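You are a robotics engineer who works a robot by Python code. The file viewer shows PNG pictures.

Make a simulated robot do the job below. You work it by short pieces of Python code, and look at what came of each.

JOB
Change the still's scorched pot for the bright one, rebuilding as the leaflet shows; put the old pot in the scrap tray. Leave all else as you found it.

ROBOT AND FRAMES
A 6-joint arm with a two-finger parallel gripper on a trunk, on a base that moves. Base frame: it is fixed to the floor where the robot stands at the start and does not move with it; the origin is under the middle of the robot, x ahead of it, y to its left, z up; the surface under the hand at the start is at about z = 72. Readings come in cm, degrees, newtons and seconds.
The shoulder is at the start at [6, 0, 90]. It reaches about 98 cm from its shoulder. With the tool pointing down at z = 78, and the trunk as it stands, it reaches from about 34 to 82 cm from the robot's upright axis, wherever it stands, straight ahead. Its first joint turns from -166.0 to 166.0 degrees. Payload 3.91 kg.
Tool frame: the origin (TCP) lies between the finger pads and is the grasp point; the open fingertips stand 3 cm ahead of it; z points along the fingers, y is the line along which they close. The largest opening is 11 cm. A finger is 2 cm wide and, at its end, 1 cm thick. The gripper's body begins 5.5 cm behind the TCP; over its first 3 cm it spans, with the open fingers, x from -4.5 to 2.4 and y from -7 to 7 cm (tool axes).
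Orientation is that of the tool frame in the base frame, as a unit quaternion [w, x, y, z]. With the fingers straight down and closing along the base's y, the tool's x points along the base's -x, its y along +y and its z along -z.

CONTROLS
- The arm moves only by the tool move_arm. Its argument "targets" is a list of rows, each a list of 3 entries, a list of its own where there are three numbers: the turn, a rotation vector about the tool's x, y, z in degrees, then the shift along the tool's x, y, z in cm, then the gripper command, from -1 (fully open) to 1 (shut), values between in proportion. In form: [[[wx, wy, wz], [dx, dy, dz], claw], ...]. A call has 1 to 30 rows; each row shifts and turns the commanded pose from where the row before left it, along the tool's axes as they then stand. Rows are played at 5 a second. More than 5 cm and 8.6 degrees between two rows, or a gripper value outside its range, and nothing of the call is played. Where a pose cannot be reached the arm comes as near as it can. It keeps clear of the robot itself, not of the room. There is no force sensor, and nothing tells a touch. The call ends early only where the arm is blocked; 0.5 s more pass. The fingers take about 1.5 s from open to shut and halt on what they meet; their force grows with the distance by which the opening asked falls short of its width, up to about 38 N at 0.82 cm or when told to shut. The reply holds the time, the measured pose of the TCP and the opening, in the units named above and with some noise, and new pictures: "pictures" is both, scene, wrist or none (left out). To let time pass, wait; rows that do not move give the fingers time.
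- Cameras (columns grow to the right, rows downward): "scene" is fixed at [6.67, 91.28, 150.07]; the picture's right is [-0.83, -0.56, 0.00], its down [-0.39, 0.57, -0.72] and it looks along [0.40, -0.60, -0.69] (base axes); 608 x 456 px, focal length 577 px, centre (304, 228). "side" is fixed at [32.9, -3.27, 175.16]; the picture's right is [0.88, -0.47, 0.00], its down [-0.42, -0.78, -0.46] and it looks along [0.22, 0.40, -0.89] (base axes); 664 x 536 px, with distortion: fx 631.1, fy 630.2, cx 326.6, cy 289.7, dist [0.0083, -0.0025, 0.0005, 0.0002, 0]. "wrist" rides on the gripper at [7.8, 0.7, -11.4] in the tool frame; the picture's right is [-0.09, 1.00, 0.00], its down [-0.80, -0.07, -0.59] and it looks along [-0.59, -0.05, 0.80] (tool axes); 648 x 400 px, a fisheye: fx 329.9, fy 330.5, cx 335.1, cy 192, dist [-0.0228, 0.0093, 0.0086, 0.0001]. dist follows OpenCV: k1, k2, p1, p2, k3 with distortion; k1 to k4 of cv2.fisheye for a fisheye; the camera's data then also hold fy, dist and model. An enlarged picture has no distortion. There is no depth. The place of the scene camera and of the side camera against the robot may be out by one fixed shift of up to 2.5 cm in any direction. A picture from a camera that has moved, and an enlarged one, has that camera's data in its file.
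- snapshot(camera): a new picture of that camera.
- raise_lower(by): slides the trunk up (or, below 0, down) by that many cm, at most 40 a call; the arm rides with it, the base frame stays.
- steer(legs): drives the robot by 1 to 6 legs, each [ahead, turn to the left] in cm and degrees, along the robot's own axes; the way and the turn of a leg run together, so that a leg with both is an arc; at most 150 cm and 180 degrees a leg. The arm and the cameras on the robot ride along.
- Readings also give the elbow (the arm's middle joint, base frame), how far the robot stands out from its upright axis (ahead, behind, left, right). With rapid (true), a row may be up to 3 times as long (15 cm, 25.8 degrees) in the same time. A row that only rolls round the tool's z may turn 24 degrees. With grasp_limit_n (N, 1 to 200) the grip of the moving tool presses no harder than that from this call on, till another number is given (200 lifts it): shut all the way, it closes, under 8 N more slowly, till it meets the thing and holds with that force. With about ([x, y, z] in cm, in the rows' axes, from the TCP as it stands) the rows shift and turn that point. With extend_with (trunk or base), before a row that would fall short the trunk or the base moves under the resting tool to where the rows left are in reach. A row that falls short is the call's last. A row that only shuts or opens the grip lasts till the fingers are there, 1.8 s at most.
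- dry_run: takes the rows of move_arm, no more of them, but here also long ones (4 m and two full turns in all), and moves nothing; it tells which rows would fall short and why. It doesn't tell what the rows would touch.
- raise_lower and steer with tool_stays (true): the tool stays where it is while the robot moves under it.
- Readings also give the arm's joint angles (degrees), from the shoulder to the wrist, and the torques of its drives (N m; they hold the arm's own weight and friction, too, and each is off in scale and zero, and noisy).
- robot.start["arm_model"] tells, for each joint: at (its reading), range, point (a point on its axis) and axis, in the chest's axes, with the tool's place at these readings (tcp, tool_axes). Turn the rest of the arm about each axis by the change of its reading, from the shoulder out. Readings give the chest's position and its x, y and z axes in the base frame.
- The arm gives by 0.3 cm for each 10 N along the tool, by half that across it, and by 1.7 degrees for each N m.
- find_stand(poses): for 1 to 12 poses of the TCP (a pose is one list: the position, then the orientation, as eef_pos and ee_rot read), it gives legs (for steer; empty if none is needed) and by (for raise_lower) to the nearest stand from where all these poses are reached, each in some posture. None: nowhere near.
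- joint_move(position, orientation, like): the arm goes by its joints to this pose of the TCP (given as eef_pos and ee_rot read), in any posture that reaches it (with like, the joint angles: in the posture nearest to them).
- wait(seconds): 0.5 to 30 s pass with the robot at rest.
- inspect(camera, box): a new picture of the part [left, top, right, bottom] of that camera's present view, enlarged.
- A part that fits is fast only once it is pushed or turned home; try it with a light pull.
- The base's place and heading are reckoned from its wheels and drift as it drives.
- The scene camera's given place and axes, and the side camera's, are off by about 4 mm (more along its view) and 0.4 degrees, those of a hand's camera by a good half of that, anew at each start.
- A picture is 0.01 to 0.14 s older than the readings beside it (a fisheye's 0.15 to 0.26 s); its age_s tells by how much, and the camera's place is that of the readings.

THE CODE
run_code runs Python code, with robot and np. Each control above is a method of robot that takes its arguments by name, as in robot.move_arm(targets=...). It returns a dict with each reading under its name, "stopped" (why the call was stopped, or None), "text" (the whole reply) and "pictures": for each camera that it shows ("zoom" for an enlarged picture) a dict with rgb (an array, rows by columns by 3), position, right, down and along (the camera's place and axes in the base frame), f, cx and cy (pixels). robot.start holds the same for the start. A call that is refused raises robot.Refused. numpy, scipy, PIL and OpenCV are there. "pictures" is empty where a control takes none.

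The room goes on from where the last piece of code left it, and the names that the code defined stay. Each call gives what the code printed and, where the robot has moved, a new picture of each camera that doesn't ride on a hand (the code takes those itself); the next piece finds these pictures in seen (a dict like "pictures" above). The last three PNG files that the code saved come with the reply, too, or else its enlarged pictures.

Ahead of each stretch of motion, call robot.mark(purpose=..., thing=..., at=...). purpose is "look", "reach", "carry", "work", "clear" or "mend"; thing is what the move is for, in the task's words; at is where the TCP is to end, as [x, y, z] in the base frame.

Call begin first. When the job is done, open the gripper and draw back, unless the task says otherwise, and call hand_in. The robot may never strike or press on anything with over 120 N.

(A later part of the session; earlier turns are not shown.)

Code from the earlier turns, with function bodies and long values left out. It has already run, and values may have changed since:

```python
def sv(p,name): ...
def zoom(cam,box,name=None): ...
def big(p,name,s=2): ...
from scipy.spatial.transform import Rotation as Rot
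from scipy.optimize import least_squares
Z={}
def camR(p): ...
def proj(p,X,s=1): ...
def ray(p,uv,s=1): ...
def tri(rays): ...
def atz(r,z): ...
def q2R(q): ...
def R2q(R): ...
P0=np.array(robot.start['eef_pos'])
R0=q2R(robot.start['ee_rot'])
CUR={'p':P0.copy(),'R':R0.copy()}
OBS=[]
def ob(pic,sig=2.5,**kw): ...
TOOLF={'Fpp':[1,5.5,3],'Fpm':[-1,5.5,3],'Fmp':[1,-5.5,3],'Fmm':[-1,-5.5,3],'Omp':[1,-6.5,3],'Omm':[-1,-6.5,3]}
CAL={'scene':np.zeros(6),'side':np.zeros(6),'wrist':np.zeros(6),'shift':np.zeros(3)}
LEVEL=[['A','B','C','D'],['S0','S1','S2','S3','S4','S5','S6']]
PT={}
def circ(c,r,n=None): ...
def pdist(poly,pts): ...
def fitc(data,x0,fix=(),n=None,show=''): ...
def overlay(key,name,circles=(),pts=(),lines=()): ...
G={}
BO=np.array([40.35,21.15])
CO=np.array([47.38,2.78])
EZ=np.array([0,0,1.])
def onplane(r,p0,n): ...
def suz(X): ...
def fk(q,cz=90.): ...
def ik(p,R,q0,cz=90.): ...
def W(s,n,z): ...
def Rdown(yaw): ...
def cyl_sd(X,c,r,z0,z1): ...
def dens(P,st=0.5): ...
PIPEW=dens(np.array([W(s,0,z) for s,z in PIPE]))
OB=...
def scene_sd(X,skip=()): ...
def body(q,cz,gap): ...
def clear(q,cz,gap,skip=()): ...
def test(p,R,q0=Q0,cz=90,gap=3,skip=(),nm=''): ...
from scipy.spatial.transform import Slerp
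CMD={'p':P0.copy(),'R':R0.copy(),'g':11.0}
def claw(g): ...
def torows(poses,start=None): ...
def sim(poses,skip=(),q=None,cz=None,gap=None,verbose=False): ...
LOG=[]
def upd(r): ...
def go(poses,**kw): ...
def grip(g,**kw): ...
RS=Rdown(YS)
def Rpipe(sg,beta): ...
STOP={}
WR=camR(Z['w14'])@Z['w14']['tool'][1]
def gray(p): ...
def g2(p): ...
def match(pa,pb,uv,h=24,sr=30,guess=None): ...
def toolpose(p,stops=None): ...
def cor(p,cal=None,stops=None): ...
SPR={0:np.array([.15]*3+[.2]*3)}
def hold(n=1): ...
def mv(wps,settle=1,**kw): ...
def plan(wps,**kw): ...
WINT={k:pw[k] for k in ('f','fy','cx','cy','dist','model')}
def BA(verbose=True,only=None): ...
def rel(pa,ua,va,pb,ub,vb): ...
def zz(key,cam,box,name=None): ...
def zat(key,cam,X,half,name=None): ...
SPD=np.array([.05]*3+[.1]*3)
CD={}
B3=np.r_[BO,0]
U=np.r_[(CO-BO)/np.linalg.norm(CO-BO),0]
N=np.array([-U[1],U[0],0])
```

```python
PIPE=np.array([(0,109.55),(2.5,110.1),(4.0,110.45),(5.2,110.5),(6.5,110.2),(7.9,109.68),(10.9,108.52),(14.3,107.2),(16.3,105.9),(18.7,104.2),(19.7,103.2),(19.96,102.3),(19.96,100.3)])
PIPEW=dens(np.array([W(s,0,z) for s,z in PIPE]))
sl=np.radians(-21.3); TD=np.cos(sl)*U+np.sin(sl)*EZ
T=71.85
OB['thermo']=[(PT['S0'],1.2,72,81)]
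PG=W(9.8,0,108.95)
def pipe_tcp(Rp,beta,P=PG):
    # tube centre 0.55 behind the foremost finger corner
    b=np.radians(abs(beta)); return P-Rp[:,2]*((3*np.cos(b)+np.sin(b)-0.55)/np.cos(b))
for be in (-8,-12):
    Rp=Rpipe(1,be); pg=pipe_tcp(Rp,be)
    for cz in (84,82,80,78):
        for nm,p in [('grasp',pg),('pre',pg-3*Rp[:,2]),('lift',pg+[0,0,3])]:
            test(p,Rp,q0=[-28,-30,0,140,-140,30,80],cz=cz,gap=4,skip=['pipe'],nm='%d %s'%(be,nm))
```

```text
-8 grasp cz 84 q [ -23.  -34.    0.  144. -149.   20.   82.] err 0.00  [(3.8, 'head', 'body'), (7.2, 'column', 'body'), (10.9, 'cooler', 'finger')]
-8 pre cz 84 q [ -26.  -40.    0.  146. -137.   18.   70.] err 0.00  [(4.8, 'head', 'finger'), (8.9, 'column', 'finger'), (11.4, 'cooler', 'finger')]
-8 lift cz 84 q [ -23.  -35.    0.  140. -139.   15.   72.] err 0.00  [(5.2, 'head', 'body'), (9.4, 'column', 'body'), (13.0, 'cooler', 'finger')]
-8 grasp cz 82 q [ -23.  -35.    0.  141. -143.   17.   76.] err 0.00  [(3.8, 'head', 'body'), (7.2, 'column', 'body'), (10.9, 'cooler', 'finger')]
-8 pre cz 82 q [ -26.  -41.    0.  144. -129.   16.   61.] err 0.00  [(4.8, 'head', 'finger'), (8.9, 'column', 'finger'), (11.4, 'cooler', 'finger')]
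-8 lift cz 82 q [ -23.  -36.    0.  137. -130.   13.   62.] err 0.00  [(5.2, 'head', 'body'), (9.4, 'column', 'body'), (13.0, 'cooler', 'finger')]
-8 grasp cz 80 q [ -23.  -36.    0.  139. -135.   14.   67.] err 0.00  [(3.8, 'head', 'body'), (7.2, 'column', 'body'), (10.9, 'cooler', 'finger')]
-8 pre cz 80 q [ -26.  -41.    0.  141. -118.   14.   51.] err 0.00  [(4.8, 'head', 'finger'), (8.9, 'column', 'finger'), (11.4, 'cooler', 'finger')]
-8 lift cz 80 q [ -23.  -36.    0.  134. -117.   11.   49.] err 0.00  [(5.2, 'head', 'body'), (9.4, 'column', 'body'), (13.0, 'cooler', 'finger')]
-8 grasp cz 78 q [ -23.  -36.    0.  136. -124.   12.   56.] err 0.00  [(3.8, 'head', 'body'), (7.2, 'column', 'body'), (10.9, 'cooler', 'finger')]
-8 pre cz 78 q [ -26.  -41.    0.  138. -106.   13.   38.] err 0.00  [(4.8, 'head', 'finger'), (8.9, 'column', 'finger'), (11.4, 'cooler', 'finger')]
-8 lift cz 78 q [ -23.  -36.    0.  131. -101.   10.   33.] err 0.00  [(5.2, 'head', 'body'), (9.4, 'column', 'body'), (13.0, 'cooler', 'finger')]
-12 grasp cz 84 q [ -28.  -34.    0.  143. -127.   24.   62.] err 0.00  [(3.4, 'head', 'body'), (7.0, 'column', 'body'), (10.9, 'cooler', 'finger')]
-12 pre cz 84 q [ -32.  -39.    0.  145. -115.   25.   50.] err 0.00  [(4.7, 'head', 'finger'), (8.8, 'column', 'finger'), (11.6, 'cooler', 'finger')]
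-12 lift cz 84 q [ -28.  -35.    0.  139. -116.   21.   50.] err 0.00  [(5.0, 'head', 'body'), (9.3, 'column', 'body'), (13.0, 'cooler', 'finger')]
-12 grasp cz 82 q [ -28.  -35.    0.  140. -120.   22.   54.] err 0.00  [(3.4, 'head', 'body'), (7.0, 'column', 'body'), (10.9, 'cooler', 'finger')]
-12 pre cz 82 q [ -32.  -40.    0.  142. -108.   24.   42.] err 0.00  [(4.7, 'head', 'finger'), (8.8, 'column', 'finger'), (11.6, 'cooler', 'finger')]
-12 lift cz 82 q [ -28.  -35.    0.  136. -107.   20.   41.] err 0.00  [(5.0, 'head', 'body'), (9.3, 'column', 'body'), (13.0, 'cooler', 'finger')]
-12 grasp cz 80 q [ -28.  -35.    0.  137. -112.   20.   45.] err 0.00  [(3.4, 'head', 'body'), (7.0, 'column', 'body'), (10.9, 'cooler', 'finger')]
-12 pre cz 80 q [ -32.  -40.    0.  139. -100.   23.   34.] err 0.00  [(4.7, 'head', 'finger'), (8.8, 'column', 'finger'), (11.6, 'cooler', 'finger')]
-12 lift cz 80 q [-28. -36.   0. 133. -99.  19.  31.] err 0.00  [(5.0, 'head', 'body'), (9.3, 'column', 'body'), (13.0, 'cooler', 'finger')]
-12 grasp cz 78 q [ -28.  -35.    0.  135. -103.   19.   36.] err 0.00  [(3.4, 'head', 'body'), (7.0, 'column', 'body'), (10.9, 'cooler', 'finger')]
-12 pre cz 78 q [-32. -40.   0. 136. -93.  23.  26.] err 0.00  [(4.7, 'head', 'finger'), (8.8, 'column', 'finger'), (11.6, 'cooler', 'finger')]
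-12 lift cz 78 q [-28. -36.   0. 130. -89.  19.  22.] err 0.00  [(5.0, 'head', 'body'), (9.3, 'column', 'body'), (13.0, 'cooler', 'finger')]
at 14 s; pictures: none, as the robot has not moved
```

```python
BETA=-12; RP=Rpipe(1,BETA); PGT=pipe_tcp(RP,BETA); PRE=PGT-3.2*RP[:,2]
def jwps(qa,qb,cz,n=8,bump=None):
    o=[]
    for i in range(1,n):
        t=i/n; q=qa+(qb-qa)*t
        if bump is not None: q=q+np.array(bump)*np.sin(np.pi*t)
        p,R,_=fk(q,cz); o.append(dict(p=p,R=R,b=10))
    return o
up=CMD['p']+[0,0,7]-.3*N
qa,_=ik(up,RS,CUR['q'],90); qb,_=ik(PRE+[0,0,8],RP,[-32,-40,0,142,-108,24,42],90)
print(qa,qb)
for bump in ([0]*7,[-10,0,0,-5,0,5,-10],[-14,-4,0,-8,0,8,-14]):
    wps=[dict(p=CMD['p']+[0,0,5],v=2,b=1.5,g=3.2)]+jwps(qa,qb,90,bump=bump)+[dict(p=PRE+[0,0,8],R=RP,g=4)]
    pl=plan(wps,start=dict(CMD,g=3.2)); sim(pl,skip=['thermo'])
for i,(p,R,g) in enumerate(pl): print(i,suz(p).round(1),R[:,2].round(2))
print(robot.dry_run(targets=torows(pl[:30]))['text'])
```

```text
[-48.489  48.27    0.     57.564   0.005  74.181  27.547] [ -32.594  -40.236    0.     142.338 -106.991   23.935   41.189]
22 rows; q min [ -48.  -40.    0.   59. -107.   24.   27.] max [-33.  52.   0. 142.   0.  71.  41.] max dq [1. 6. 0. 6. 8. 4. 1.] end [ -33.  -40.    0.  142. -107.   24.   41.]
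   [(-0.3, 'pipe', 'cam', 13), (2.2, 'leaflet', 'body', 0), (3.9, 'head', 'cam', 12), (5.9, 'table', 'finger', 0), (8.3, 'column', 'fore', 0)]
22 rows; q min [ -52.  -40.    0.   59. -107.   24.   24.] max [-33.  52.   0. 142.   0.  72.  41.] max dq [3. 6. 0. 7. 8. 4. 3.] end [ -33.  -40.    0.  142. -107.   24.   41.]
   [(2.2, 'leaflet', 'body', 0), (4.0, 'head', 'fore', 0), (4.1, 'pipe', 'fore', 0), (5.9, 'table', 'finger', 0), (8.3, 'column', 'fore', 0)]
23 rows; q min [ -55.  -40.    0.   59. -107.   24.   20.] max [-33.  52.   0. 142.   0.  72.  41.] max dq [4. 6. 0. 8. 8. 5. 3.] end [ -33.  -40.    0.  142. -107.   24.   41.]
   [(2.2, 'leaflet', 'body', 0), (4.0, 'head', 'fore', 0), (4.1, 'pipe', 'fore', 0), (5.9, 'table', 'finger', 0), (8.3, 'column', 'fore', 0)]
0 [-24.4  21.9  80.8] [-0. -0. -1.]
1 [-24.4  21.9  82.7] [-0. -0. -1.]
2 [-24.4  21.9  84.7] [ 0.01 -0.   -1.  ]
3 [-24.1  21.6  87.1] [ 0.05 -0.01 -1.  ]
4 [-23.7  21.   90.7] [ 0.12 -0.01 -0.99]
5 [-23.1  20.3  94.6] [ 0.21 -0.02 -0.98]
6 [-22.4  19.5  98.5] [ 0.3  -0.02 -0.95]
7 [-21.4  18.6 102.2] [ 0.39 -0.02 -0.92]
8 [-20.1  17.6 105.9] [ 0.48 -0.01 -0.88]
9 [-18.6  16.5 109.4] [ 0.56 -0.   -0.83]
10 [-16.9  15.4 112.8] [ 0.65  0.01 -0.76]
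11 [-14.8  14.1 115.9] [ 0.72  0.02 -0.69]
12 [-12.4  12.8 118.8] [ 0.79  0.03 -0.61]
13 [ -9.8  11.3 121.4] [ 0.85  0.03 -0.53]
14 [ -6.9   9.6 123.5] [ 0.9   0.04 -0.44]
15 [ -3.8   7.7 125.1] [ 0.94  0.05 -0.34]
16 [ -0.6   5.5 125.8] [ 0.97  0.06 -0.25]
17 [  2.3   3.1 125.5] [ 0.98  0.08 -0.16]
18 [  4.9   0.5 124. ] [ 0.99  0.1  -0.11]
19 [  6.7  -2.1 121.7] [ 0.99  0.13 -0.08]
20 [  7.8  -4.  119.4] [ 0.99  0.15 -0.08]
21 [  8.4  -5.2 118. ] [ 0.98  0.16 -0.08]
22 [  8.7  -5.7 117.4] [ 0.98  0.17 -0.08]
would fall short: row 20, 21, 22, 23 (row 20: the arm would meet the robot's body; short by 0.4 cm and 0.0 degrees; no clear posture reaches the last pose from here; it does with the base 10.0 cm ahead and 0.0 to the left; it does with the tool turned by [0.0, -6.0, -14.0] degrees about the base axes; with extend_with the robot looks for a place from which the rows are in reach)
at 14 s; pictures: scene, side
```

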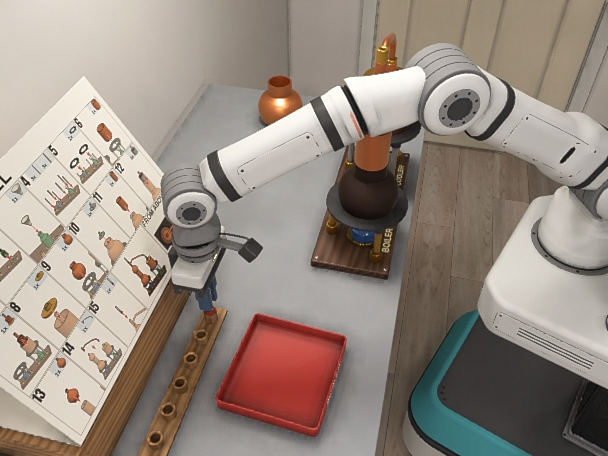

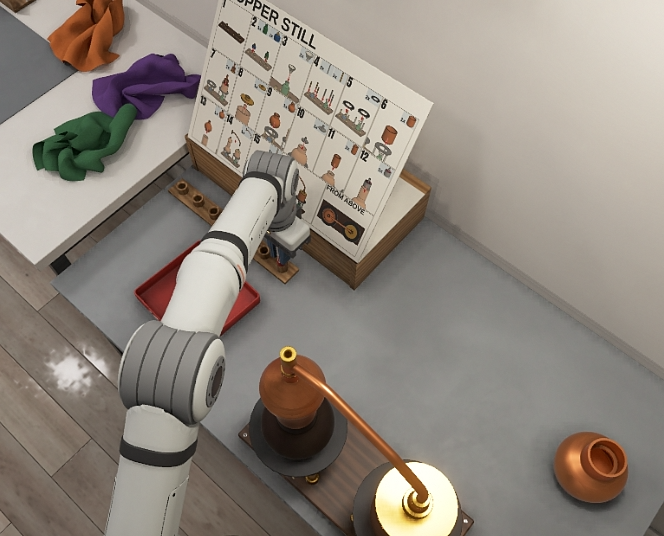

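```python
def dry(poses):
    # merge into at most 30 rows
    idx=np.unique(np.round(np.linspace(0,len(poses)-1,min(30,len(poses)))).astype(int))
    return robot.dry_run(targets=torows([poses[i] for i in idx]))['text']
for be,dz in [(15,6),(20,5),(20,7),(24,5),(24,7),(28,4),(28,6)]:
    Rp=Rpipe(-1,be); pg=pipe_tcp(Rp,be); pre=pg-2.2*N
    qb,_=ik(pre+[0,0,dz],Rp,[8,-20,0,142,120,60,-36],90); qg,_=ik(pg+[0,0,dz],Rp,qb,90)
    wps=[dict(p=CMD['p']+[0,0,5],v=2,b=1.5,g=3.2)]+jwps(qa,qb,90,bump=[-14,-4,0,-12,0,8,0])+[dict(p=pre+[0,0,dz],R=Rp,g=4,b=0),dict(p=pg+[0,0,dz],b=0),dict(p=pg+[0,0,dz+3])]
    pl=plan(wps,start=dict(CMD,g=3.2)); print(be,dz,'pre',qb.round(0),'grasp',qg.round(0),len(pl)); print('   ',dry(pl)[:260])
```

```text
15 6 pre [  7. -32.   0. 149. 122.  52. -20.] grasp [  4. -28.   0. 147. 126.  50. -24.] 29
    would fall short: row 24, 25, 26 (row 24: the arm would meet the robot's body; short by 2.9 cm and 6.0 degrees; no clear posture reaches the last pose from here; it does with the base -10.0 cm ahead and 0.0 to the left; it does with the tool turned by [-5.0, 4
20 5 pre [ 11. -28.   0. 149. 119.  62. -21.] grasp [  8. -24.   0. 147. 123.  60. -25.] 28
    would fall short: row 24, 25 (row 24: the arm would meet the robot's body; short by 1.1 cm and 2.0 degrees; no clear posture reaches the last pose from here; it does with the base -10.0 cm ahead and 0.0 to the left; it does with the tool turned by [-5.0, 4.0, 
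20 7 pre [ 11. -29.   0. 147. 117.  60. -17.] grasp [  8. -26.   0. 145. 121.  58. -20.] 28
    would fall short: row 24, 25 (row 24: the arm would meet the robot's body; short by 2.9 cm and 7.0 degrees; no clear posture reaches the last pose from here; it does with the base -10.0 cm ahead and 0.0 to the left; it does with the tool turned by [-5.0, 4.0, 
24 5 pre [ 14. -25.   0. 149. 117.  69. -22.] grasp [ 11. -22.   0. 147. 120.  67. -24.] 28
    would fall short: row 25 (row 25: joint 3 at its end (1 is at the shoulder); short by 0.8 cm and 2.0 degrees; another posture of the arm reaches the last pose; with extend_with the robot looks for a place from which the rows are in reach)
24 7 pre [ 14. -27.   0. 146. 115.  67. -18.] grasp [ 11. -23.   0. 144. 118.  65. -20.] 28
    would fall short: row 25 (row 25: the arm would meet the robot's body; short by 2.1 cm and 5.0 degrees; the last pose is in reach with the trunk moved by 5.0 cm; with extend_with the robot looks for a place from which the rows are in reach)
28 4 pre [ 16. -21.   0. 149. 115.  76. -24.] grasp [ 13. -18.   0. 147. 117.  74. -27.] 28
    would fall short: row 25 (row 25: joint 3 at its end (1 is at the shoulder); short by 1.0 cm and 3.0 degrees; another posture of the arm reaches the last pose; with extend_with the robot looks for a place from which the rows are in reach)
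28 6 pre [ 16. -23.   0. 147. 114.  74. -20.] grasp [ 13. -20.   0. 144. 116.  72. -23.] 28
    every row is in reach
at 14 s; pictures: scene, side
```

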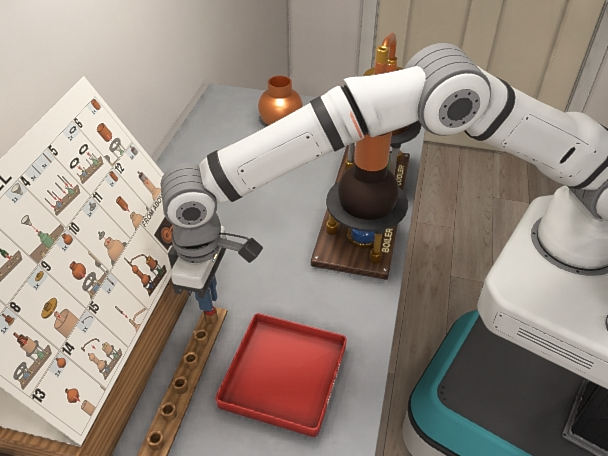

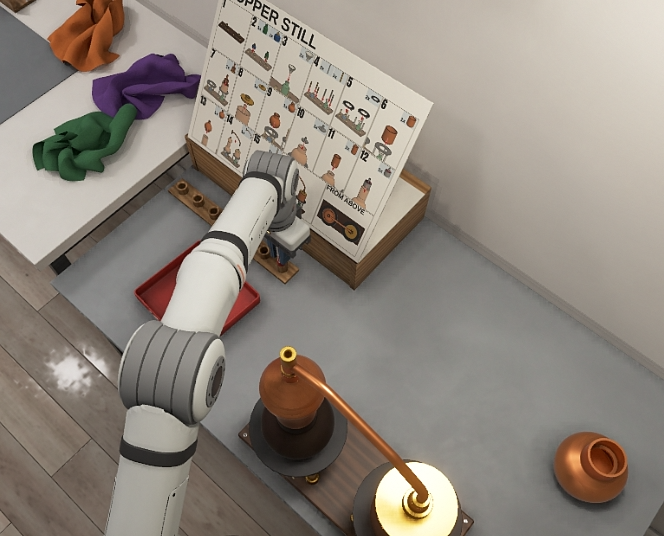

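```python
BASE=np.array([0.,0.,0.])
_fk0=fk
def fk(q,cz=90.):
    p,R,J=_fk0(q,cz); Rb=Rot.from_euler('z',BASE[2],degrees=True).as_matrix(); t=np.r_[BASE[:2],0]
    return Rb@p+t,Rb@R,J@Rb.T+t
BASE[:]=[-10.5,0,0]
def rot(ax,deg): return Rot.from_rotvec(np.array(ax,float)/np.linalg.norm(ax)*np.radians(deg)).as_matrix()
for be in (8,12):
    Rp=Rpipe(-1,be); pg=pipe_tcp(Rp,be)
    for al in (0,-6):
        A=rot(TD,-al) if (rot(TD,6)@N)[2]>0 else rot(TD,al)
        for nm,d in [('grasp',0*N),('pre',-2.6*N),('lift',3*EZ)]:
            test(PG+A@(pg-PG)+d,A@Rp,q0=[0,-15,0,140,130,40,-36],gap=4,skip=['pipe'],nm='%d %d %s'%(be,al,nm))
NP=np.array([77.75,-3.95,81.6])
for th_ in (20,25):
    R=rot([0.05,1,0],-th_)@Rdown(-3); test(NP-1.8*R[:,2],R,q0=[3,55,0,50,0,55,0],gap=8,skip=['pipe','head','column','pot','newpot'],nm='newpot %d'%th_)
    R=rot(U,th_)@RS; print(R[:,2]); test(W(0,0,90.5)-1.8*R[:,2],R,q0=[-25,15,0,100,0,55,0],gap=8,skip=['pipe','head','column','pot','newpot'],nm='ring %d'%th_)
test([35.9,52.9,84],RS,gap=8,skip=['pipe','head','column','pot'],nm='tray')
test(W(-18.5,8,75.3),RS,gap=3,skip=['pipe'],nm='pipe down')
for s,n,z in [(-2,16,83),(8,17,80),(10,14,76),(-5,13,76),(18,16,83)]: test(W(s,n,z),RS,gap=8,skip=['pipe','head'],nm='park %d %d'%(s,n))
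BASE[:]=0
```

```text
8 0 grasp cz 90 q [ -2.  -8.   0. 141. 146.  51. -44.] err 0.00  [(4.6, 'head', 'finger'), (7.2, 'cooler', 'body'), (8.6, 'column', 'body')]
8 0 pre cz 90 q [ -0. -12.   0. 144. 143.  52. -43.] err 0.00  [(5.0, 'head', 'finger'), (8.9, 'cooler', 'body'), (9.0, 'column', 'finger')]
8 0 lift cz 90 q [ -2. -11.   0. 138. 143.  47. -40.] err 0.00  [(6.7, 'head', 'finger'), (9.3, 'cooler', 'body'), (10.2, 'column', 'body')]
8 -6 grasp cz 90 q [ -4.  -5.   0. 143. 154.  59. -52.] err 0.00  [(4.6, 'head', 'finger'), (6.5, 'cooler', 'body'), (7.6, 'column', 'body')]
8 -6 pre cz 90 q [ -2.  -9.   0. 146. 152.  60. -51.] err 0.00  [(4.9, 'head', 'finger'), (8.2, 'cooler', 'body'), (8.9, 'column', 'finger')]
8 -6 lift cz 90 q [ -4.  -9.   0. 140. 152.  54. -49.] err 0.00  [(5.9, 'head', 'body'), (8.5, 'cooler', 'body'), (9.0, 'column', 'body')]
12 0 grasp cz 90 q [  1.  -6.   0. 140. 140.  57. -41.] err 0.00  [(4.6, 'head', 'finger'), (6.6, 'cooler', 'body'), (8.7, 'column', 'finger')]
12 0 pre cz 90 q [  3. -10.   0. 144. 138.  57. -40.] err 0.00  [(5.0, 'head', 'finger'), (8.3, 'cooler', 'body'), (9.0, 'column', 'finger')]
12 0 lift cz 90 q [  1.  -9.   0. 138. 137.  52. -37.] err 0.00  [(6.7, 'head', 'finger'), (8.7, 'cooler', 'body'), (10.4, 'column', 'body')]
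12 -6 grasp cz 90 q [ -1.  -4.   0. 142. 148.  64. -49.] err 0.00  [(4.6, 'head', 'finger'), (5.9, 'cooler', 'body'), (8.0, 'column', 'body')]
12 -6 pre cz 90 q [  1.  -7.   0. 146. 146.  64. -48.] err 0.00  [(4.9, 'head', 'finger'), (7.6, 'cooler', 'body'), (8.9, 'column', 'finger')]
12 -6 lift cz 90 q [ -1.  -7.   0. 140. 146.  59. -45.] err 0.00  [(6.3, 'head', 'body'), (7.9, 'cooler', 'body'), (9.3, 'column', 'body')]
newpot 20 cz 90 q [ 3. 64.  0. 35. -0. 62.  0.] err 0.00  [(1.1, 'cooler', 'fore'), (8.4, 'table', 'finger'), (17.8, 'wall', 'body')]
[ 0.32   0.122 -0.94 ]
ring 20 cz 90 q [-26.   8.   0. 116.  -3.  36.   7.] err 0.00  [(6.0, 'ring', 'finger'), (8.1, 'cooler', 'finger'), (17.3, 'table', 'finger')]
newpot 25 cz 90 q [ 3. 59.  0. 46. -0. 50.  0.] err 0.00  [(2.9, 'cooler', 'fore'), (8.4, 'table', 'finger'), (18.5, 'wall', 'body')]
[ 0.395  0.151 -0.906]
ring 25 cz 90 q [-26.   6.   0. 120.  -5.  29.   9.] err 0.00  [(6.0, 'ring', 'finger'), (8.1, 'cooler', 'finger'), (17.3, 'table', 'finger')]
tray cz 90 q [-53.  45.   0.  68.   0.  67.  32.] err 0.00  [(9.2, 'table', 'finger'), (12.5, 'thermo', 'body'), (16.4, 'leaflet', 'body')]
pipe down cz 90 q [-42.  44.   0.  85.   0.  51.  21.] err 0.00  [(0.5, 'table', 'finger'), (5.2, 'head', 'fore'), (5.7, 'ring', 'body')]
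park -2 16 cz 90 q [-26.  44.   0.  71.   0.  64.   5.] err 0.00  [(2.6, 'column', 'cam'), (3.5, 'pot', 'cam'), (8.0, 'ring', 'finger')]
park 8 17 cz 90 q [-17.  47.   0.  71.   0.  62.  -4.] err 0.00  [(4.2, 'column', 'fore'), (4.3, 'pot', 'cam'), (5.2, 'table', 'finger')]
park 10 14 cz 90 q [-15.  46.   0.  80.   0.  54.  -6.] err 0.00  [(1.2, 'table', 'finger'), (2.3, 'cooler', 'cam'), (2.9, 'column', 'fore')]
park -5 13 cz 90 q [-29.  45.   0.  82.   0.  53.   8.] err 0.00  [(-0.7, 'column', 'fore'), (-0.5, 'pot', 'cam'), (1.2, 'table', 'finger')]
park 18 16 cz 90 q [ -9.  46.   0.  68.  -0.  66. -12.] err 0.00  [(0.5, 'cooler', 'cam'), (8.2, 'table', 'finger'), (10.7, 'column', 'fore')]
at 14 s; pictures: none, as the robot has not moved
```

```python
TH_RACK=dict(cp=CMD['p'].copy(),cR=CMD['R'].copy())
robot.mark(purpose='clear',thing='thermometer',at=[51.7,51.7,89])
pl=[(CMD['p'],CMD['R'],3.2)]+plan([dict(p=CMD['p']+[0,0,5],v=2,b=1),dict(p=CMD['p']+[0,0,10]-1.0*N,v=3)],start=dict(CMD,g=3.2))
go(pl)
robot.mark(purpose='reach',thing='pipe',at=[float(a) for a in pipe_tcp(Rpipe(-1,10),10)])
before=robot.start['robot x, y, heading']
r=robot.steer(legs=[[-10.5,0]]); print(r['text'])
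```

```text
t 16.7 stopped None pos [51.11 51.62 90.03] err [0.051 0.215 0.159] rot err [-0.13  0.09  0.15] gap 3.2 
  q [-48.9  46.4   0.   56.1   0.   77.6  27.8] cz 89.97 tq [ -0.81 -36.11  -0.11  -6.5   -0.12   0.29   0.38]
time_s: 18.1
eef_pos: [40.46, 51.73, 89.9]
ee_rot: [-0.001, -0.184, 0.983, -0.001]
finger_gap: 3.2
joint angles: [-48.9, 46.4, 0.0, 56.1, 0.0, 77.6, 27.8]
joint torques: [-0.99, -36.0, -0.37, -6.38, -0.19, 0.16, 0.38]
elbow: [16.2, 23.68, 114.49]
trunk travel left (down, up): [-32.5, 28.5]
robot x, y, heading: [-10.77, 0.14, 0.1]
stands out: [56.5, 26.0, 57.7, 26.3]
chest position: [-10.54, 0.03, 89.97]
chest axes: [[1.0, 0.0015, 0.0002], [-0.0015, 1.0, 0.0], [-0.0002, 0.0, 1.0]]
at 18 s; pictures: scene, side
```

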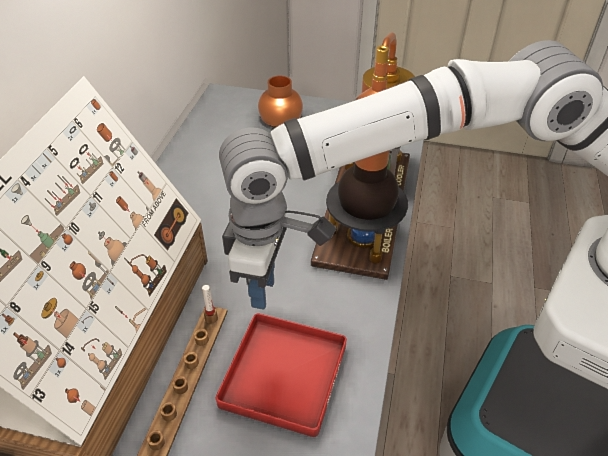

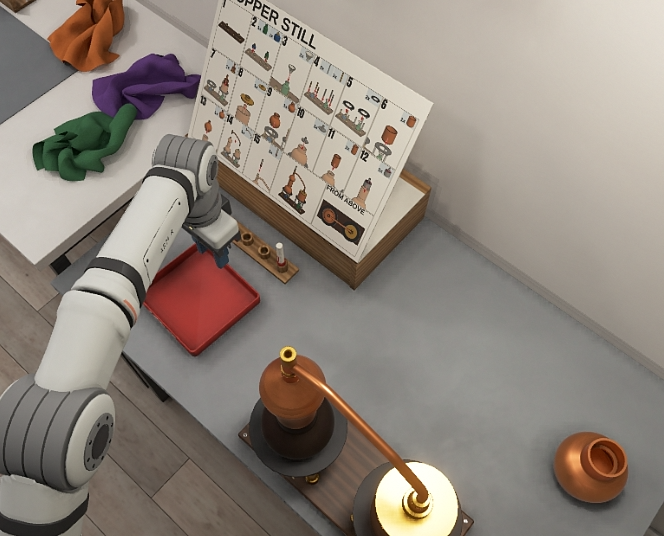

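```python
def se2(dx,dy,dth,about):
    R=rot(EZ,dth); c=np.r_[about[:2],0]; return R,c-R@c+[dx,dy,0]
Rb,tb=se2(-10.46,-0.02,-0.086,np.zeros(3))
CMD['p']=Rb@CMD['p']+tb; CMD['R']=Rb@CMD['R']; BASE[:]=[-10.5,0.03,-0.09]
upd(r); EP1=len(LOG)
tl=lambda v: CMD['p']+CMD['R']@np.array(v,float)
zat('sc30','scene',tl([2,0,-4]),50,'a.png'); zat('si30','side',tl([2,0,-4]),55,'b.png')
pw=robot.snapshot(camera='wrist')['pictures']['wrist']; sv(pw,'c.png')
for k in ['sc30','si30']: print(k,proj(cor(Z[k]),[tl(PT[f]) for f in ['T_a','T_b','T_c','T_d']],2).round(0).tolist())
```

```text
t 18.1 stopped None pos [40.46 51.73 89.9 ] err [-0.216  0.422  0.029] rot err [-0.13  0.09  0.35] gap 3.2 
  q [-48.9  46.4   0.   56.1   0.   77.6  27.8] cz 89.97 tq [ -0.99 -36.    -0.37  -6.38  -0.19   0.16   0.38]
sc30 [[744.0, 31.0], [697.0, 157.0], [573.0, 483.0], [518.0, 625.0]]
si30 [[877.0, 668.0], [757.0, 572.0], [475.0, 344.0], [362.0, 251.0]]
at 18 s; pictures: a.png, b.png, c.png
```

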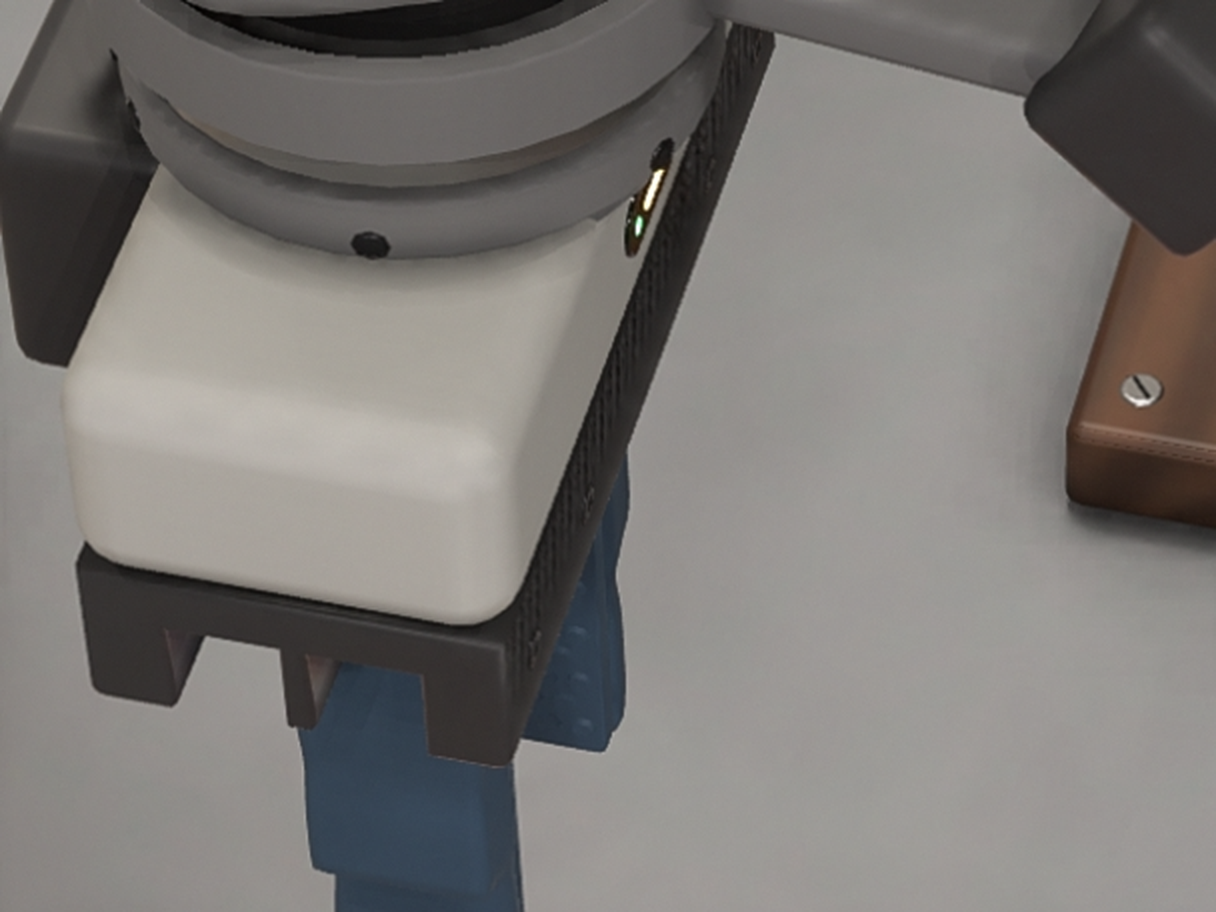

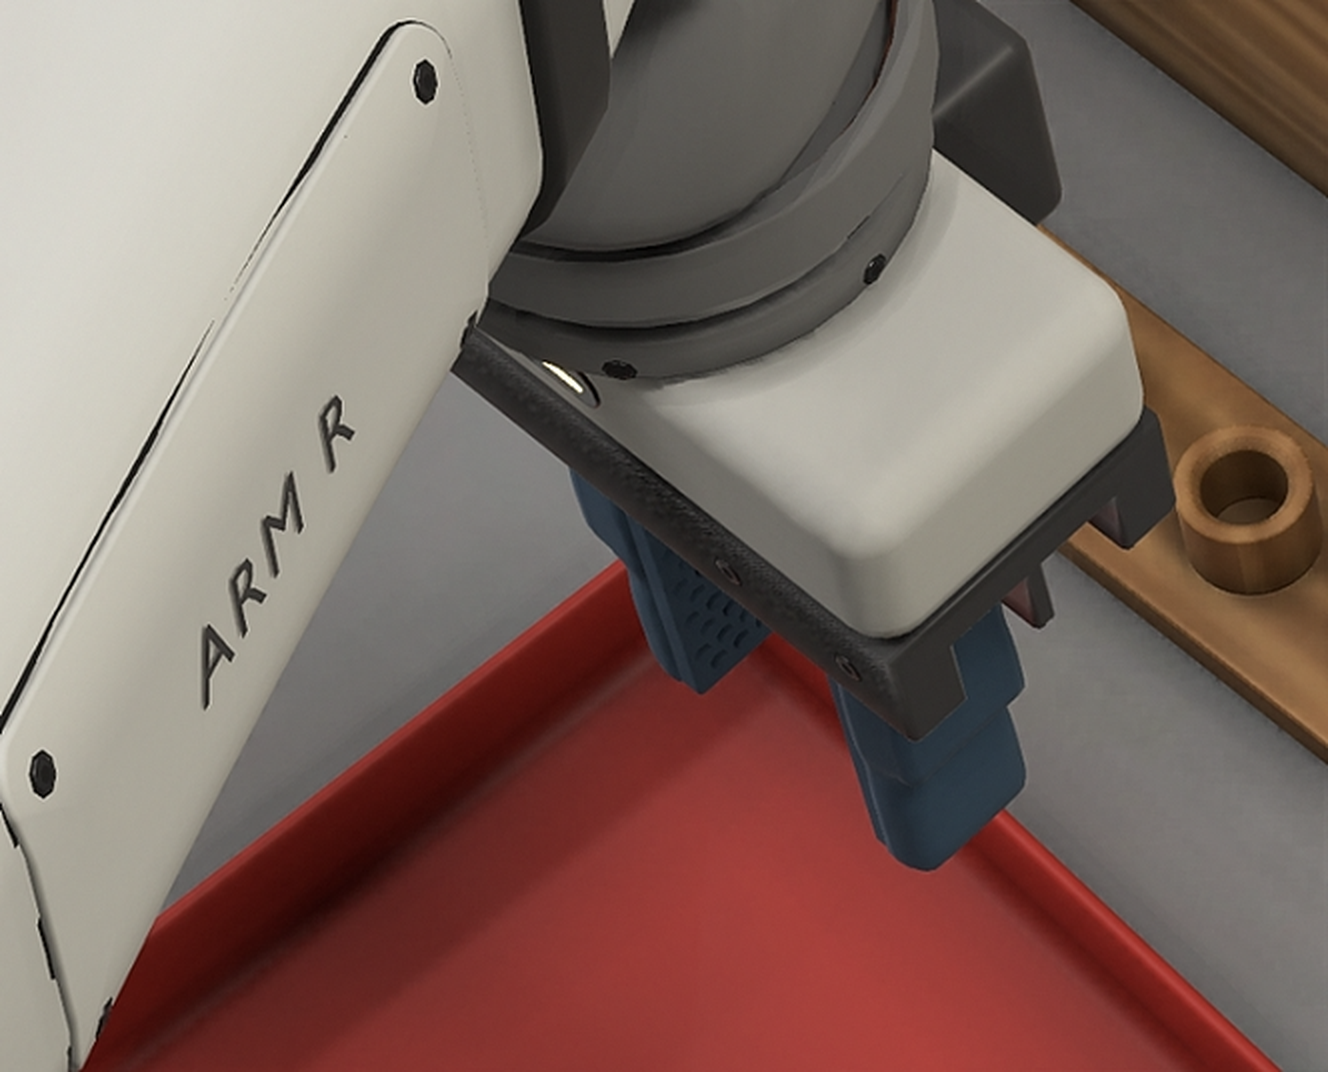

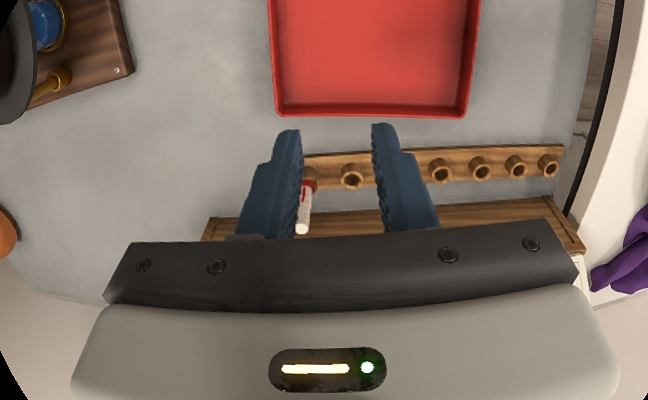

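```python
EPOCH={}   # first stop index -> (params dx,dy,dth, about)
EPV={}
def epoch_of(s):
    k=[e for e in EPOCH if s is not None and s>=e]; return max(k) if k else None
def toolpose(p,stops=None):
    stops=STOP if stops is None else stops
    tp,tR=p['tool']; s=p.get('stop'); ep=epoch_of(s)
    if ep is not None and ('E',ep) in stops:
        v=stops[('E',ep)]; Rb,tb=se2(v[0],v[1],v[5],EPOCH[ep]); tp,tR=Rb@tp+tb,Rb@tR
    e=stops.get(s)
    if e is None: return tp,tR
    return tp+e[:3],Rot.from_rotvec(np.radians(e[3:])).as_matrix()@tR
def BA(verbose=True,only=None,last=3):
    names=sorted({f for _,f,_,_ in OBS if f not in TOOLF})
    ist=lambda f: f in TOOLF or f.startswith('T_')
    sts=sorted({Z[p]['stop'] for p,f,_,_ in OBS if (Z[p]['cam']=='wrist')!=ist(f)}); ns=len(sts)
    sts=sts+[('E',e) for e in EPOCH]
    X0=[]
    for f in names:
        if f in PT: X0.append(PT[f]); continue
        rs=[]
        for p,ff,uv,s in OBS:
            if ff==f:
                o,d=ray(cor(Z[p]),uv,2)
                if ist(f): tp,tR=toolpose(Z[p]); o,d=tR.T@(o-tp),tR.T@d
                rs.append((o,d))
        os_=np.array([r[0] for r in rs])
        X0.append(tri(rs)[0] if np.ptp(os_,axis=0).max()>3 else atz(rs[0],74))
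    k=21+6*len(sts)
    x0=np.r_[CAL['scene'],CAL['side'],CAL['wrist'],CAL['shift'],np.ravel([STOP.get(s,np.zeros(6)) for s in sts]),np.ravel(X0)]
    def un(x): return {'scene':x[:6],'side':x[6:12],'wrist':x[12:18],'shift':x[18:21]},dict(zip(sts,x[21:k].reshape(-1,6))),dict(zip(names,x[k:].reshape(-1,3)))
    RC={'scene':camR(Z['g_sc']),'side':camR(Z['g_si']),'wrist':WR}
    byp={}
    for i,o in enumerate(OBS): byp.setdefault(o[0],[]).append(i)
    def res(x):
        cal,st,P=un(x); ro=np.zeros((len(OBS),2))
        for p,ii in byp.items():
            c=cor(Z[p],cal,st); X=[]; tp=None
            for i in ii:
                f=OBS[i][1]
                if not ist(f): X.append(P[f])
                else:
                    if tp is None: tp,tR=toolpose(Z[p],st)
                    X.append(tp+tR@np.array(TOOLF[f] if f in TOOLF else P[f]))
            ro[ii]=(proj(c,X,2)-np.array([OBS[i][2] for i in ii]))/np.array([OBS[i][3] for i in ii])[:,None]
        r=list(ro.ravel())
        for c,kk in [('scene',1),('side',1),('wrist',.6)]:
            r+=list(RC[c]@cal[c][:3]/(kk*np.array([.3,.3,1.])))+list(cal[c][3:]/(.3*kk))
        r+=list(cal['shift']/1.4)
        for s in sts: r+=list(st[s]/(np.array([.3,.3,.01,.01,.01,.35]) if isinstance(s,tuple) else SPR.get(s,SPD)))
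        for g in LEVEL:
            z=np.array([P[f][2] for f in g]); r+=list((z-z.mean())/0.02)
        r.append((P['BX'][2]-72)/0.5)
        return np.array(r)
    s=least_squares(res,x0,ftol=1e-5,xtol=1e-6)
    cal,st,P=un(s.x); CAL.update(cal); PT.update(P); STOP.update(st)
    if verbose:
        print('cost %.1f'%s.cost,CAL)
        for a in sts[max(0,ns-last):]: print(' stop',a,st[a])
        cov=np.linalg.inv(s.jac.T@s.jac); sd=np.sqrt(np.diag(cov))[k:].reshape(-1,3)
        for f,e in zip(names,sd):
            if only is None or f in only: print(f,P[f],e)
        for i,(p,f,uv,sg) in enumerate(OBS):
            e=s.fun[2*i:2*i+2]*sg
            if np.linalg.norm(e)>1.8*sg: print('res',p,f,e)
def rebase():
    ep=max(EPOCH); v=STOP[('E',ep)]; Rb,tb=se2(v[0],v[1],v[5],EPOCH[ep])
    CMD['p']=Rb@CMD['p']+tb; CMD['R']=Rb@CMD['R']
    for p in Z.values():
        if epoch_of(p['stop'])==ep: p['tool']=(Rb@p['tool'][0]+tb,Rb@p['tool'][1])
    for d in SAVED.values():
        if d.get('ep')==ep: d['p']=Rb@d['p']+tb; d['R']=Rb@d['R']
    BASE[:]+=[v[0],v[1],v[5]]; STOP[('E',ep)]=np.zeros(6)
SAVED={}
def save(k): SAVED[k]=dict(p=CMD['p'].copy(),R=CMD['R'].copy(),ep=max(EPOCH))
EPOCH[EP1]=np.array([-10.5,0])
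ob('sc30',3,T_d=(534,648),T_c=(588,501),B=(1141,389)); ob('sc30',5,T_a=(758,48)); ob('si30',3,T_a=(847,667),T_b=(728,573))
SPR[8]=np.array([.08]*3+[.2]*3)
BA(only=['BH','BX','RK1','A','B','S0']); rebase(); print(BASE)
BETA=10; RP=Rpipe(-1,BETA); PGT=pipe_tcp(RP,BETA); PRE=PGT-2.8*N
qa,_=ik(CMD['p'],CMD['R'],CUR['q'],90); qb,_=ik(PRE,RP,[0,-10,0,143,140,55,-40],90); print(qa,qb)
for bump in ([0]*7,[-12,-8,0,-12,0,6,0],[-8,-12,0,-16,0,10,0],[0,-14,0,-20,0,10,0]):
    wps=jwps(qa,qb,90,bump=bump)+[dict(p=PRE,R=RP,g=4)]
    pl=plan(wps); sim(pl)
for i,(p,R,g) in enumerate(pl): print(i,suz(p).round(1),R[:,2].round(2))
```

```text
cost 36.4 {'scene': array([-0.057,  0.14 ,  0.364,  0.384,  0.028,  0.284]), 'side': array([ 0.029,  0.352, -0.667,  0.332, -0.234,  0.036]), 'wrist': array([-0.352, -0.07 ,  0.518, -0.072,  0.182,  0.255]), 'shift': array([-0.896,  0.526,  1.52 ])}
 stop 7 [-0.018 -0.014 -0.024 -0.025  0.006  0.001]
 stop 8 [-0.006 -0.032 -0.039 -0.368 -0.391  0.079]
 stop 10 [-0.004  0.    -0.008 -0.006 -0.006 -0.002]
 stop ('E', 10) [-0.156  0.009 -0.     0.     0.     0.18 ]
A [32.631 26.147 73.734] [0.066 0.065 0.088]
B [44.477 30.65  73.733] [0.057 0.047 0.086]
BH [ 40.213  21.109 112.281] [0.045 0.047 0.063]
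BX [61.798 41.606 71.747] [0.065 0.049 0.09 ]
RK1 [51.042 48.736 72.511] [0.048 0.04  0.084]
S0 [51.949 51.726 74.617] [0.049 0.041 0.079]
[-10.656   0.039   0.09 ]
[-48.712  46.146   0.     56.858   0.005  77.011  27.766] [  1.618 -10.771   0.    143.897 140.004  54.808 -40.951]
22 rows; q min [-49. -11.   0.  56.   0.  55. -41.] max [  2.  46.   0. 144. 140.  78.  28.] max dq [3. 3. 0. 5. 8. 1. 4.] end [  2. -11.   0. 144. 140.  55. -41.]
   [(-5.7, 'pipe', 'wrist', 9), (-2.7, 'head', 'body', 12), (1.6, 'column', 'body', 12), (8.7, 'cooler', 'body', 19), (8.7, 'pot', 'body', 10)]
25 rows; q min [-49. -11.   0.  56.   0.  55. -41.] max [  2.  46.   0. 144. 140.  78.  28.] max dq [3. 4. 0. 5. 8. 1. 4.] end [  2. -11.   0. 144. 140.  55. -41.]
   [(-0.6, 'pipe', 'finger', 20), (3.0, 'head', 'body', 18), (8.4, 'column', 'body', 20), (8.7, 'cooler', 'body', 24), (11.6, 'thermo', 'finger', 0)]
27 rows; q min [-49. -11.   0.  56.   0.  55. -41.] max [  2.  46.   0. 144. 140.  78.  28.] max dq [3. 4. 0. 5. 8. 2. 4.] end [  2. -11.   0. 144. 140.  55. -41.]
   [(0.3, 'pipe', 'finger', 23), (4.4, 'head', 'finger', 23), (8.7, 'cooler', 'body', 26), (9.0, 'column', 'finger', 26), (11.5, 'thermo', 'finger', 0)]
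27 rows; q min [-49. -11.   0.  56.   0.  55. -41.] max [  2.  46.   0. 144. 140.  78.  28.] max dq [3. 4. 0. 6. 8. 2. 4.] end [  2. -11.   0. 144. 140.  55. -41.]
   [(0.7, 'pipe', 'finger', 23), (5.0, 'head', 'finger', 25), (8.7, 'cooler', 'body', 26), (9.0, 'column', 'finger', 26), (11.4, 'thermo', 'finger', 0)]
0 [-28.2  10.9  90.7] [-0.01  0.02 -1.  ]
1 [-27.8  10.6  92.8] [-0.02  0.07 -1.  ]
2 [-27.3  10.2  96. ] [-0.04  0.15 -0.99]
3 [-26.6   9.6  99.9] [-0.07  0.24 -0.97]
4 [-25.9   8.8 103.8] [-0.09  0.33 -0.94]
5 [-25.1   7.9 107.6] [-0.11  0.42 -0.9 ]
6 [-24.3   6.9 111.3] [-0.12  0.51 -0.85]
7 [-23.4   5.6 115. ] [-0.13  0.59 -0.79]
8 [-22.4   4.2 118.6] [-0.13  0.68 -0.72]
9 [-21.4   2.7 122.1] [-0.14  0.75 -0.64]
10 [-20.2   1.2 125.3] [-0.14  0.83 -0.55]
11 [-18.9  -0.3 128. ] [-0.13  0.89 -0.44]
12 [-17.5  -1.6 130.3] [-0.11  0.94 -0.33]
13 [-16.   -2.2 131.5] [-0.08  0.97 -0.23]
14 [-14.1  -2.7 132.2] [-0.03  0.99 -0.12]
15 [-12.2  -2.8 132.2] [ 0.04  1.   -0.02]
16 [ -9.8  -2.5 131.2] [0.13 0.99 0.06]
17 [ -7.4  -2.2 129.9] [0.22 0.97 0.13]
18 [ -5.1  -2.  128.1] [0.31 0.93 0.17]
19 [ -2.4  -1.8 125.5] [0.42 0.89 0.2 ]
20 [  0.1  -1.9 122.8] [0.52 0.83 0.2 ]
21 [  2.5  -2.2 120. ] [0.61 0.77 0.19]
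22 [  4.8  -3.  116.8] [0.7  0.7  0.17]
23 [  7.   -3.9 113.6] [0.77 0.62 0.13]
24 [  8.7  -4.7 111. ] [0.82 0.56 0.1 ]
25 [  9.8  -5.2 109.4] [0.85 0.52 0.07]
26 [ 10.2  -5.4 108.8] [0.86 0.5  0.06]
at 18 s; pictures: none, as the robot has not moved
```

```python
def sl_(Ra,Rb_,t): return Slerp([0,1],Rot.from_matrix([Ra,Rb_]))(t).as_matrix()
Ra=CMD['R']
wps=[dict(p=W(-23,5,109),R=sl_(Ra,RP,.28),b=10),dict(p=W(-7,-4,120),R=sl_(Ra,RP,.66),b=10),dict(p=PRE+7*EZ-1.8*N-2*U,R=sl_(Ra,RP,.96),b=5,g=4),dict(p=PRE,R=RP,v=2.5)]
pl=plan(wps); sim(pl,verbose=True); print(dry(pl))
```

```text
0 [40.2 51.2 90.7] [-48.  45.   0.  58.   1.  76.  28.] [(11.4, 'thermo', 'finger'), (12.9, 'pipe', 'fore')]
1 [39.9 50.5 92.5] [-48.  41.   0.  62.   2.  74.  29.] [(13.0, 'thermo', 'finger'), (13.2, 'pipe', 'fore')]
2 [39.3 49.4 95.3] [-47.  36.   0.  67.   5.  70.  31.] [(13.6, 'pipe', 'fore'), (15.4, 'head', 'body')]
3 [38.6 48.1 98.9] [-46.  30.   0.  71.   8.  67.  33.] [(13.6, 'pipe', 'fore'), (13.8, 'head', 'body')]
4 [ 37.9  46.7 102.4] [-44.  25.   0.  76.  10.  63.  34.] [(12.8, 'head', 'body'), (13.8, 'pipe', 'fore')]
5 [ 37.3  44.9 105.6] [-43.  19.   0.  81.  14.  59.  36.] [(11.6, 'head', 'body'), (12.1, 'pipe', 'body')]
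6 [ 36.7  42.9 108.3] [-41.  14.   0.  86.  17.  55.  36.] [(9.7, 'pipe', 'body'), (10.5, 'head', 'body')]
7 [ 36.3  40.8 110.4] [-39.   9.   0.  90.  21.  51.  37.] [(7.8, 'pipe', 'body'), (9.9, 'head', 'body')]
8 [ 35.8  38.5 112.4] [-37.   4.   0.  95.  25.  47.  36.] [(6.5, 'pipe', 'body'), (8.9, 'head', 'body')]
9 [ 35.4  36.  114.1] [-34.  -1.   0. 100.  31.  43.  34.] [(5.3, 'pipe', 'body'), (8.2, 'head', 'body')]
10 [ 35.   33.3 115.7] [-31.  -6.   0. 104.  37.  39.  32.] [(4.9, 'pipe', 'body'), (8.3, 'head', 'body')]
11 [ 34.7  30.6 117.2] [-28. -10.   0. 109.  45.  36.  28.] [(5.5, 'pipe', 'body'), (8.9, 'head', 'body')]
12 [ 34.5  27.8 118.1] [-24. -14.   0. 113.  55.  34.  22.] [(6.5, 'pipe', 'body'), (9.6, 'head', 'body')]
13 [ 34.6  25.  118.6] [-20. -17.   0. 118.  66.  32.  15.] [(5.9, 'pipe', 'finger'), (9.3, 'head', 'finger')]
14 [ 34.7  22.2 118.5] [-16. -19.   0. 122.  79.  32.   5.] [(4.5, 'pipe', 'finger'), (8.5, 'head', 'finger')]
15 [ 35.1  19.4 118.1] [-11. -21.   0. 126.  92.  33.  -4.] [(3.6, 'pipe', 'finger'), (7.8, 'head', 'finger')]
16 [ 35.5  16.5 117.3] [ -7. -21.   0. 131. 105.  35. -13.] [(3.7, 'pipe', 'finger'), (7.4, 'head', 'finger')]
17 [ 36.   13.6 116.5] [ -3. -21.   0. 134. 116.  39. -20.] [(4.4, 'pipe', 'finger'), (7.8, 'head', 'finger')]
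18 [ 36.6  11.6 115.1] [  0. -20.   0. 138. 124.  43. -26.] [(3.9, 'pipe', 'finger'), (7.9, 'head', 'finger')]
19 [ 37.2  10.6 113.4] [  1. -18.   0. 140. 130.  46. -31.] [(3.1, 'pipe', 'finger'), (7.6, 'head', 'finger')]
20 [ 38.   10.1 111.2] [  1. -15.   0. 142. 135.  50. -36.] [(2.4, 'pipe', 'finger'), (6.3, 'head', 'finger')]
21 [ 38.6   9.8 109.5] [  2. -12.   0. 143. 139.  53. -40.] [(2.4, 'pipe', 'finger'), (5.3, 'head', 'finger')]
22 [ 38.8   9.7 108.8] [  2. -11.   0. 144. 140.  55. -41.] [(2.6, 'pipe', 'finger'), (5.0, 'head', 'finger')]
23 rows; q min [-49. -21.   0.  56.   0.  32. -41.] max [  2.  46.   0. 144. 140.  78.  37.] max dq [ 4.  6.  0.  5. 13.  4. 10.] end [  2. -11.   0. 144. 140.  55. -41.]
   [(2.4, 'pipe', 'finger', 20), (5.0, 'head', 'finger', 22), (8.7, 'cooler', 'body', 22), (9.0, 'column', 'finger', 22), (11.4, 'thermo', 'finger', 0)]
every row is in reach
at 18 s; pictures: scene, side
```

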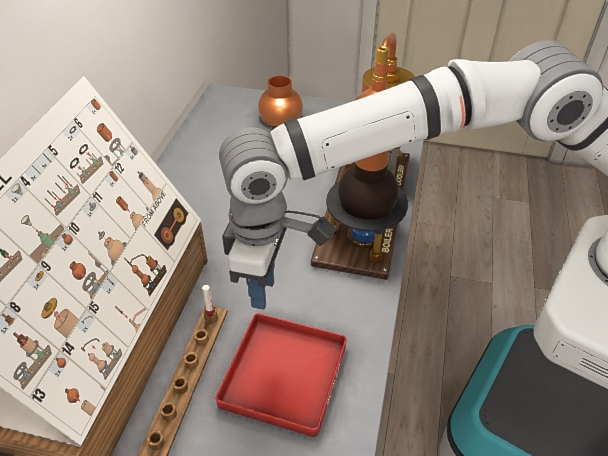

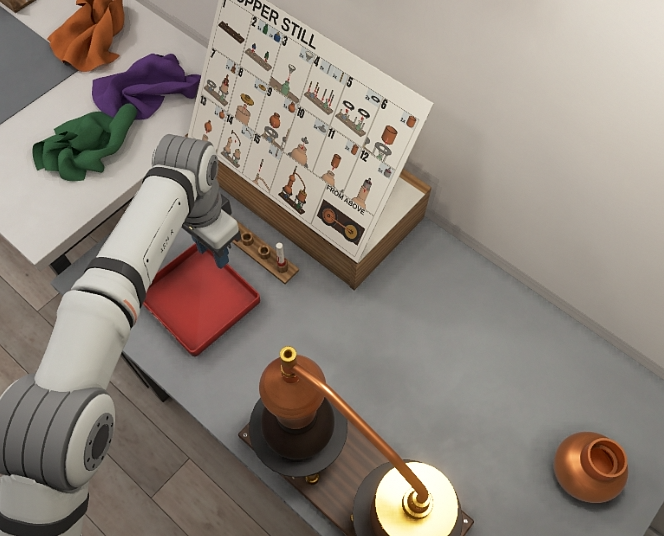

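```python
wps[1]['p']=W(-7,-4,121.5); wps[2]['p']=PRE+8*EZ-1.8*N-2*U
pl=plan(wps); go(pl+[pl[-1]]*2)
pw=robot.snapshot(camera='wrist')['pictures']['wrist']; sv(pw,'a.png')
zat('si31','side',PG-4*N,70,'b.png'); zat('sc31','scene',PG-4*N,60,'c.png')
for k in ['sc31','si31']: print(k,proj(cor(Z[k]),[tl(PT[f]) for f in ['T_a','T_b','T_c','T_d']],2).round(0).tolist())
```

```text
t 23.2 stopped None pos [ 39.12  10.03 108.94] err [0.298 0.379 0.155] rot err [ 0.06 -0.19  0.11] gap 3.92 
  q [  0.9 -10.7   0.  143.7 140.7  54.6 -41.4] cz 89.96 tq [-1.54 -6.51  0.08 -6.4   0.33  0.82  0.45]
sc31 [[1080.0, 790.0], [1106.0, 656.0], [1169.0, 318.0], [1196.0, 174.0]]
si31 [[46.0, 1022.0], [80.0, 1041.0], [177.0, 1092.0], [222.0, 1115.0]]
at 23 s; pictures: scene, side, a.png, b.png, c.png
```

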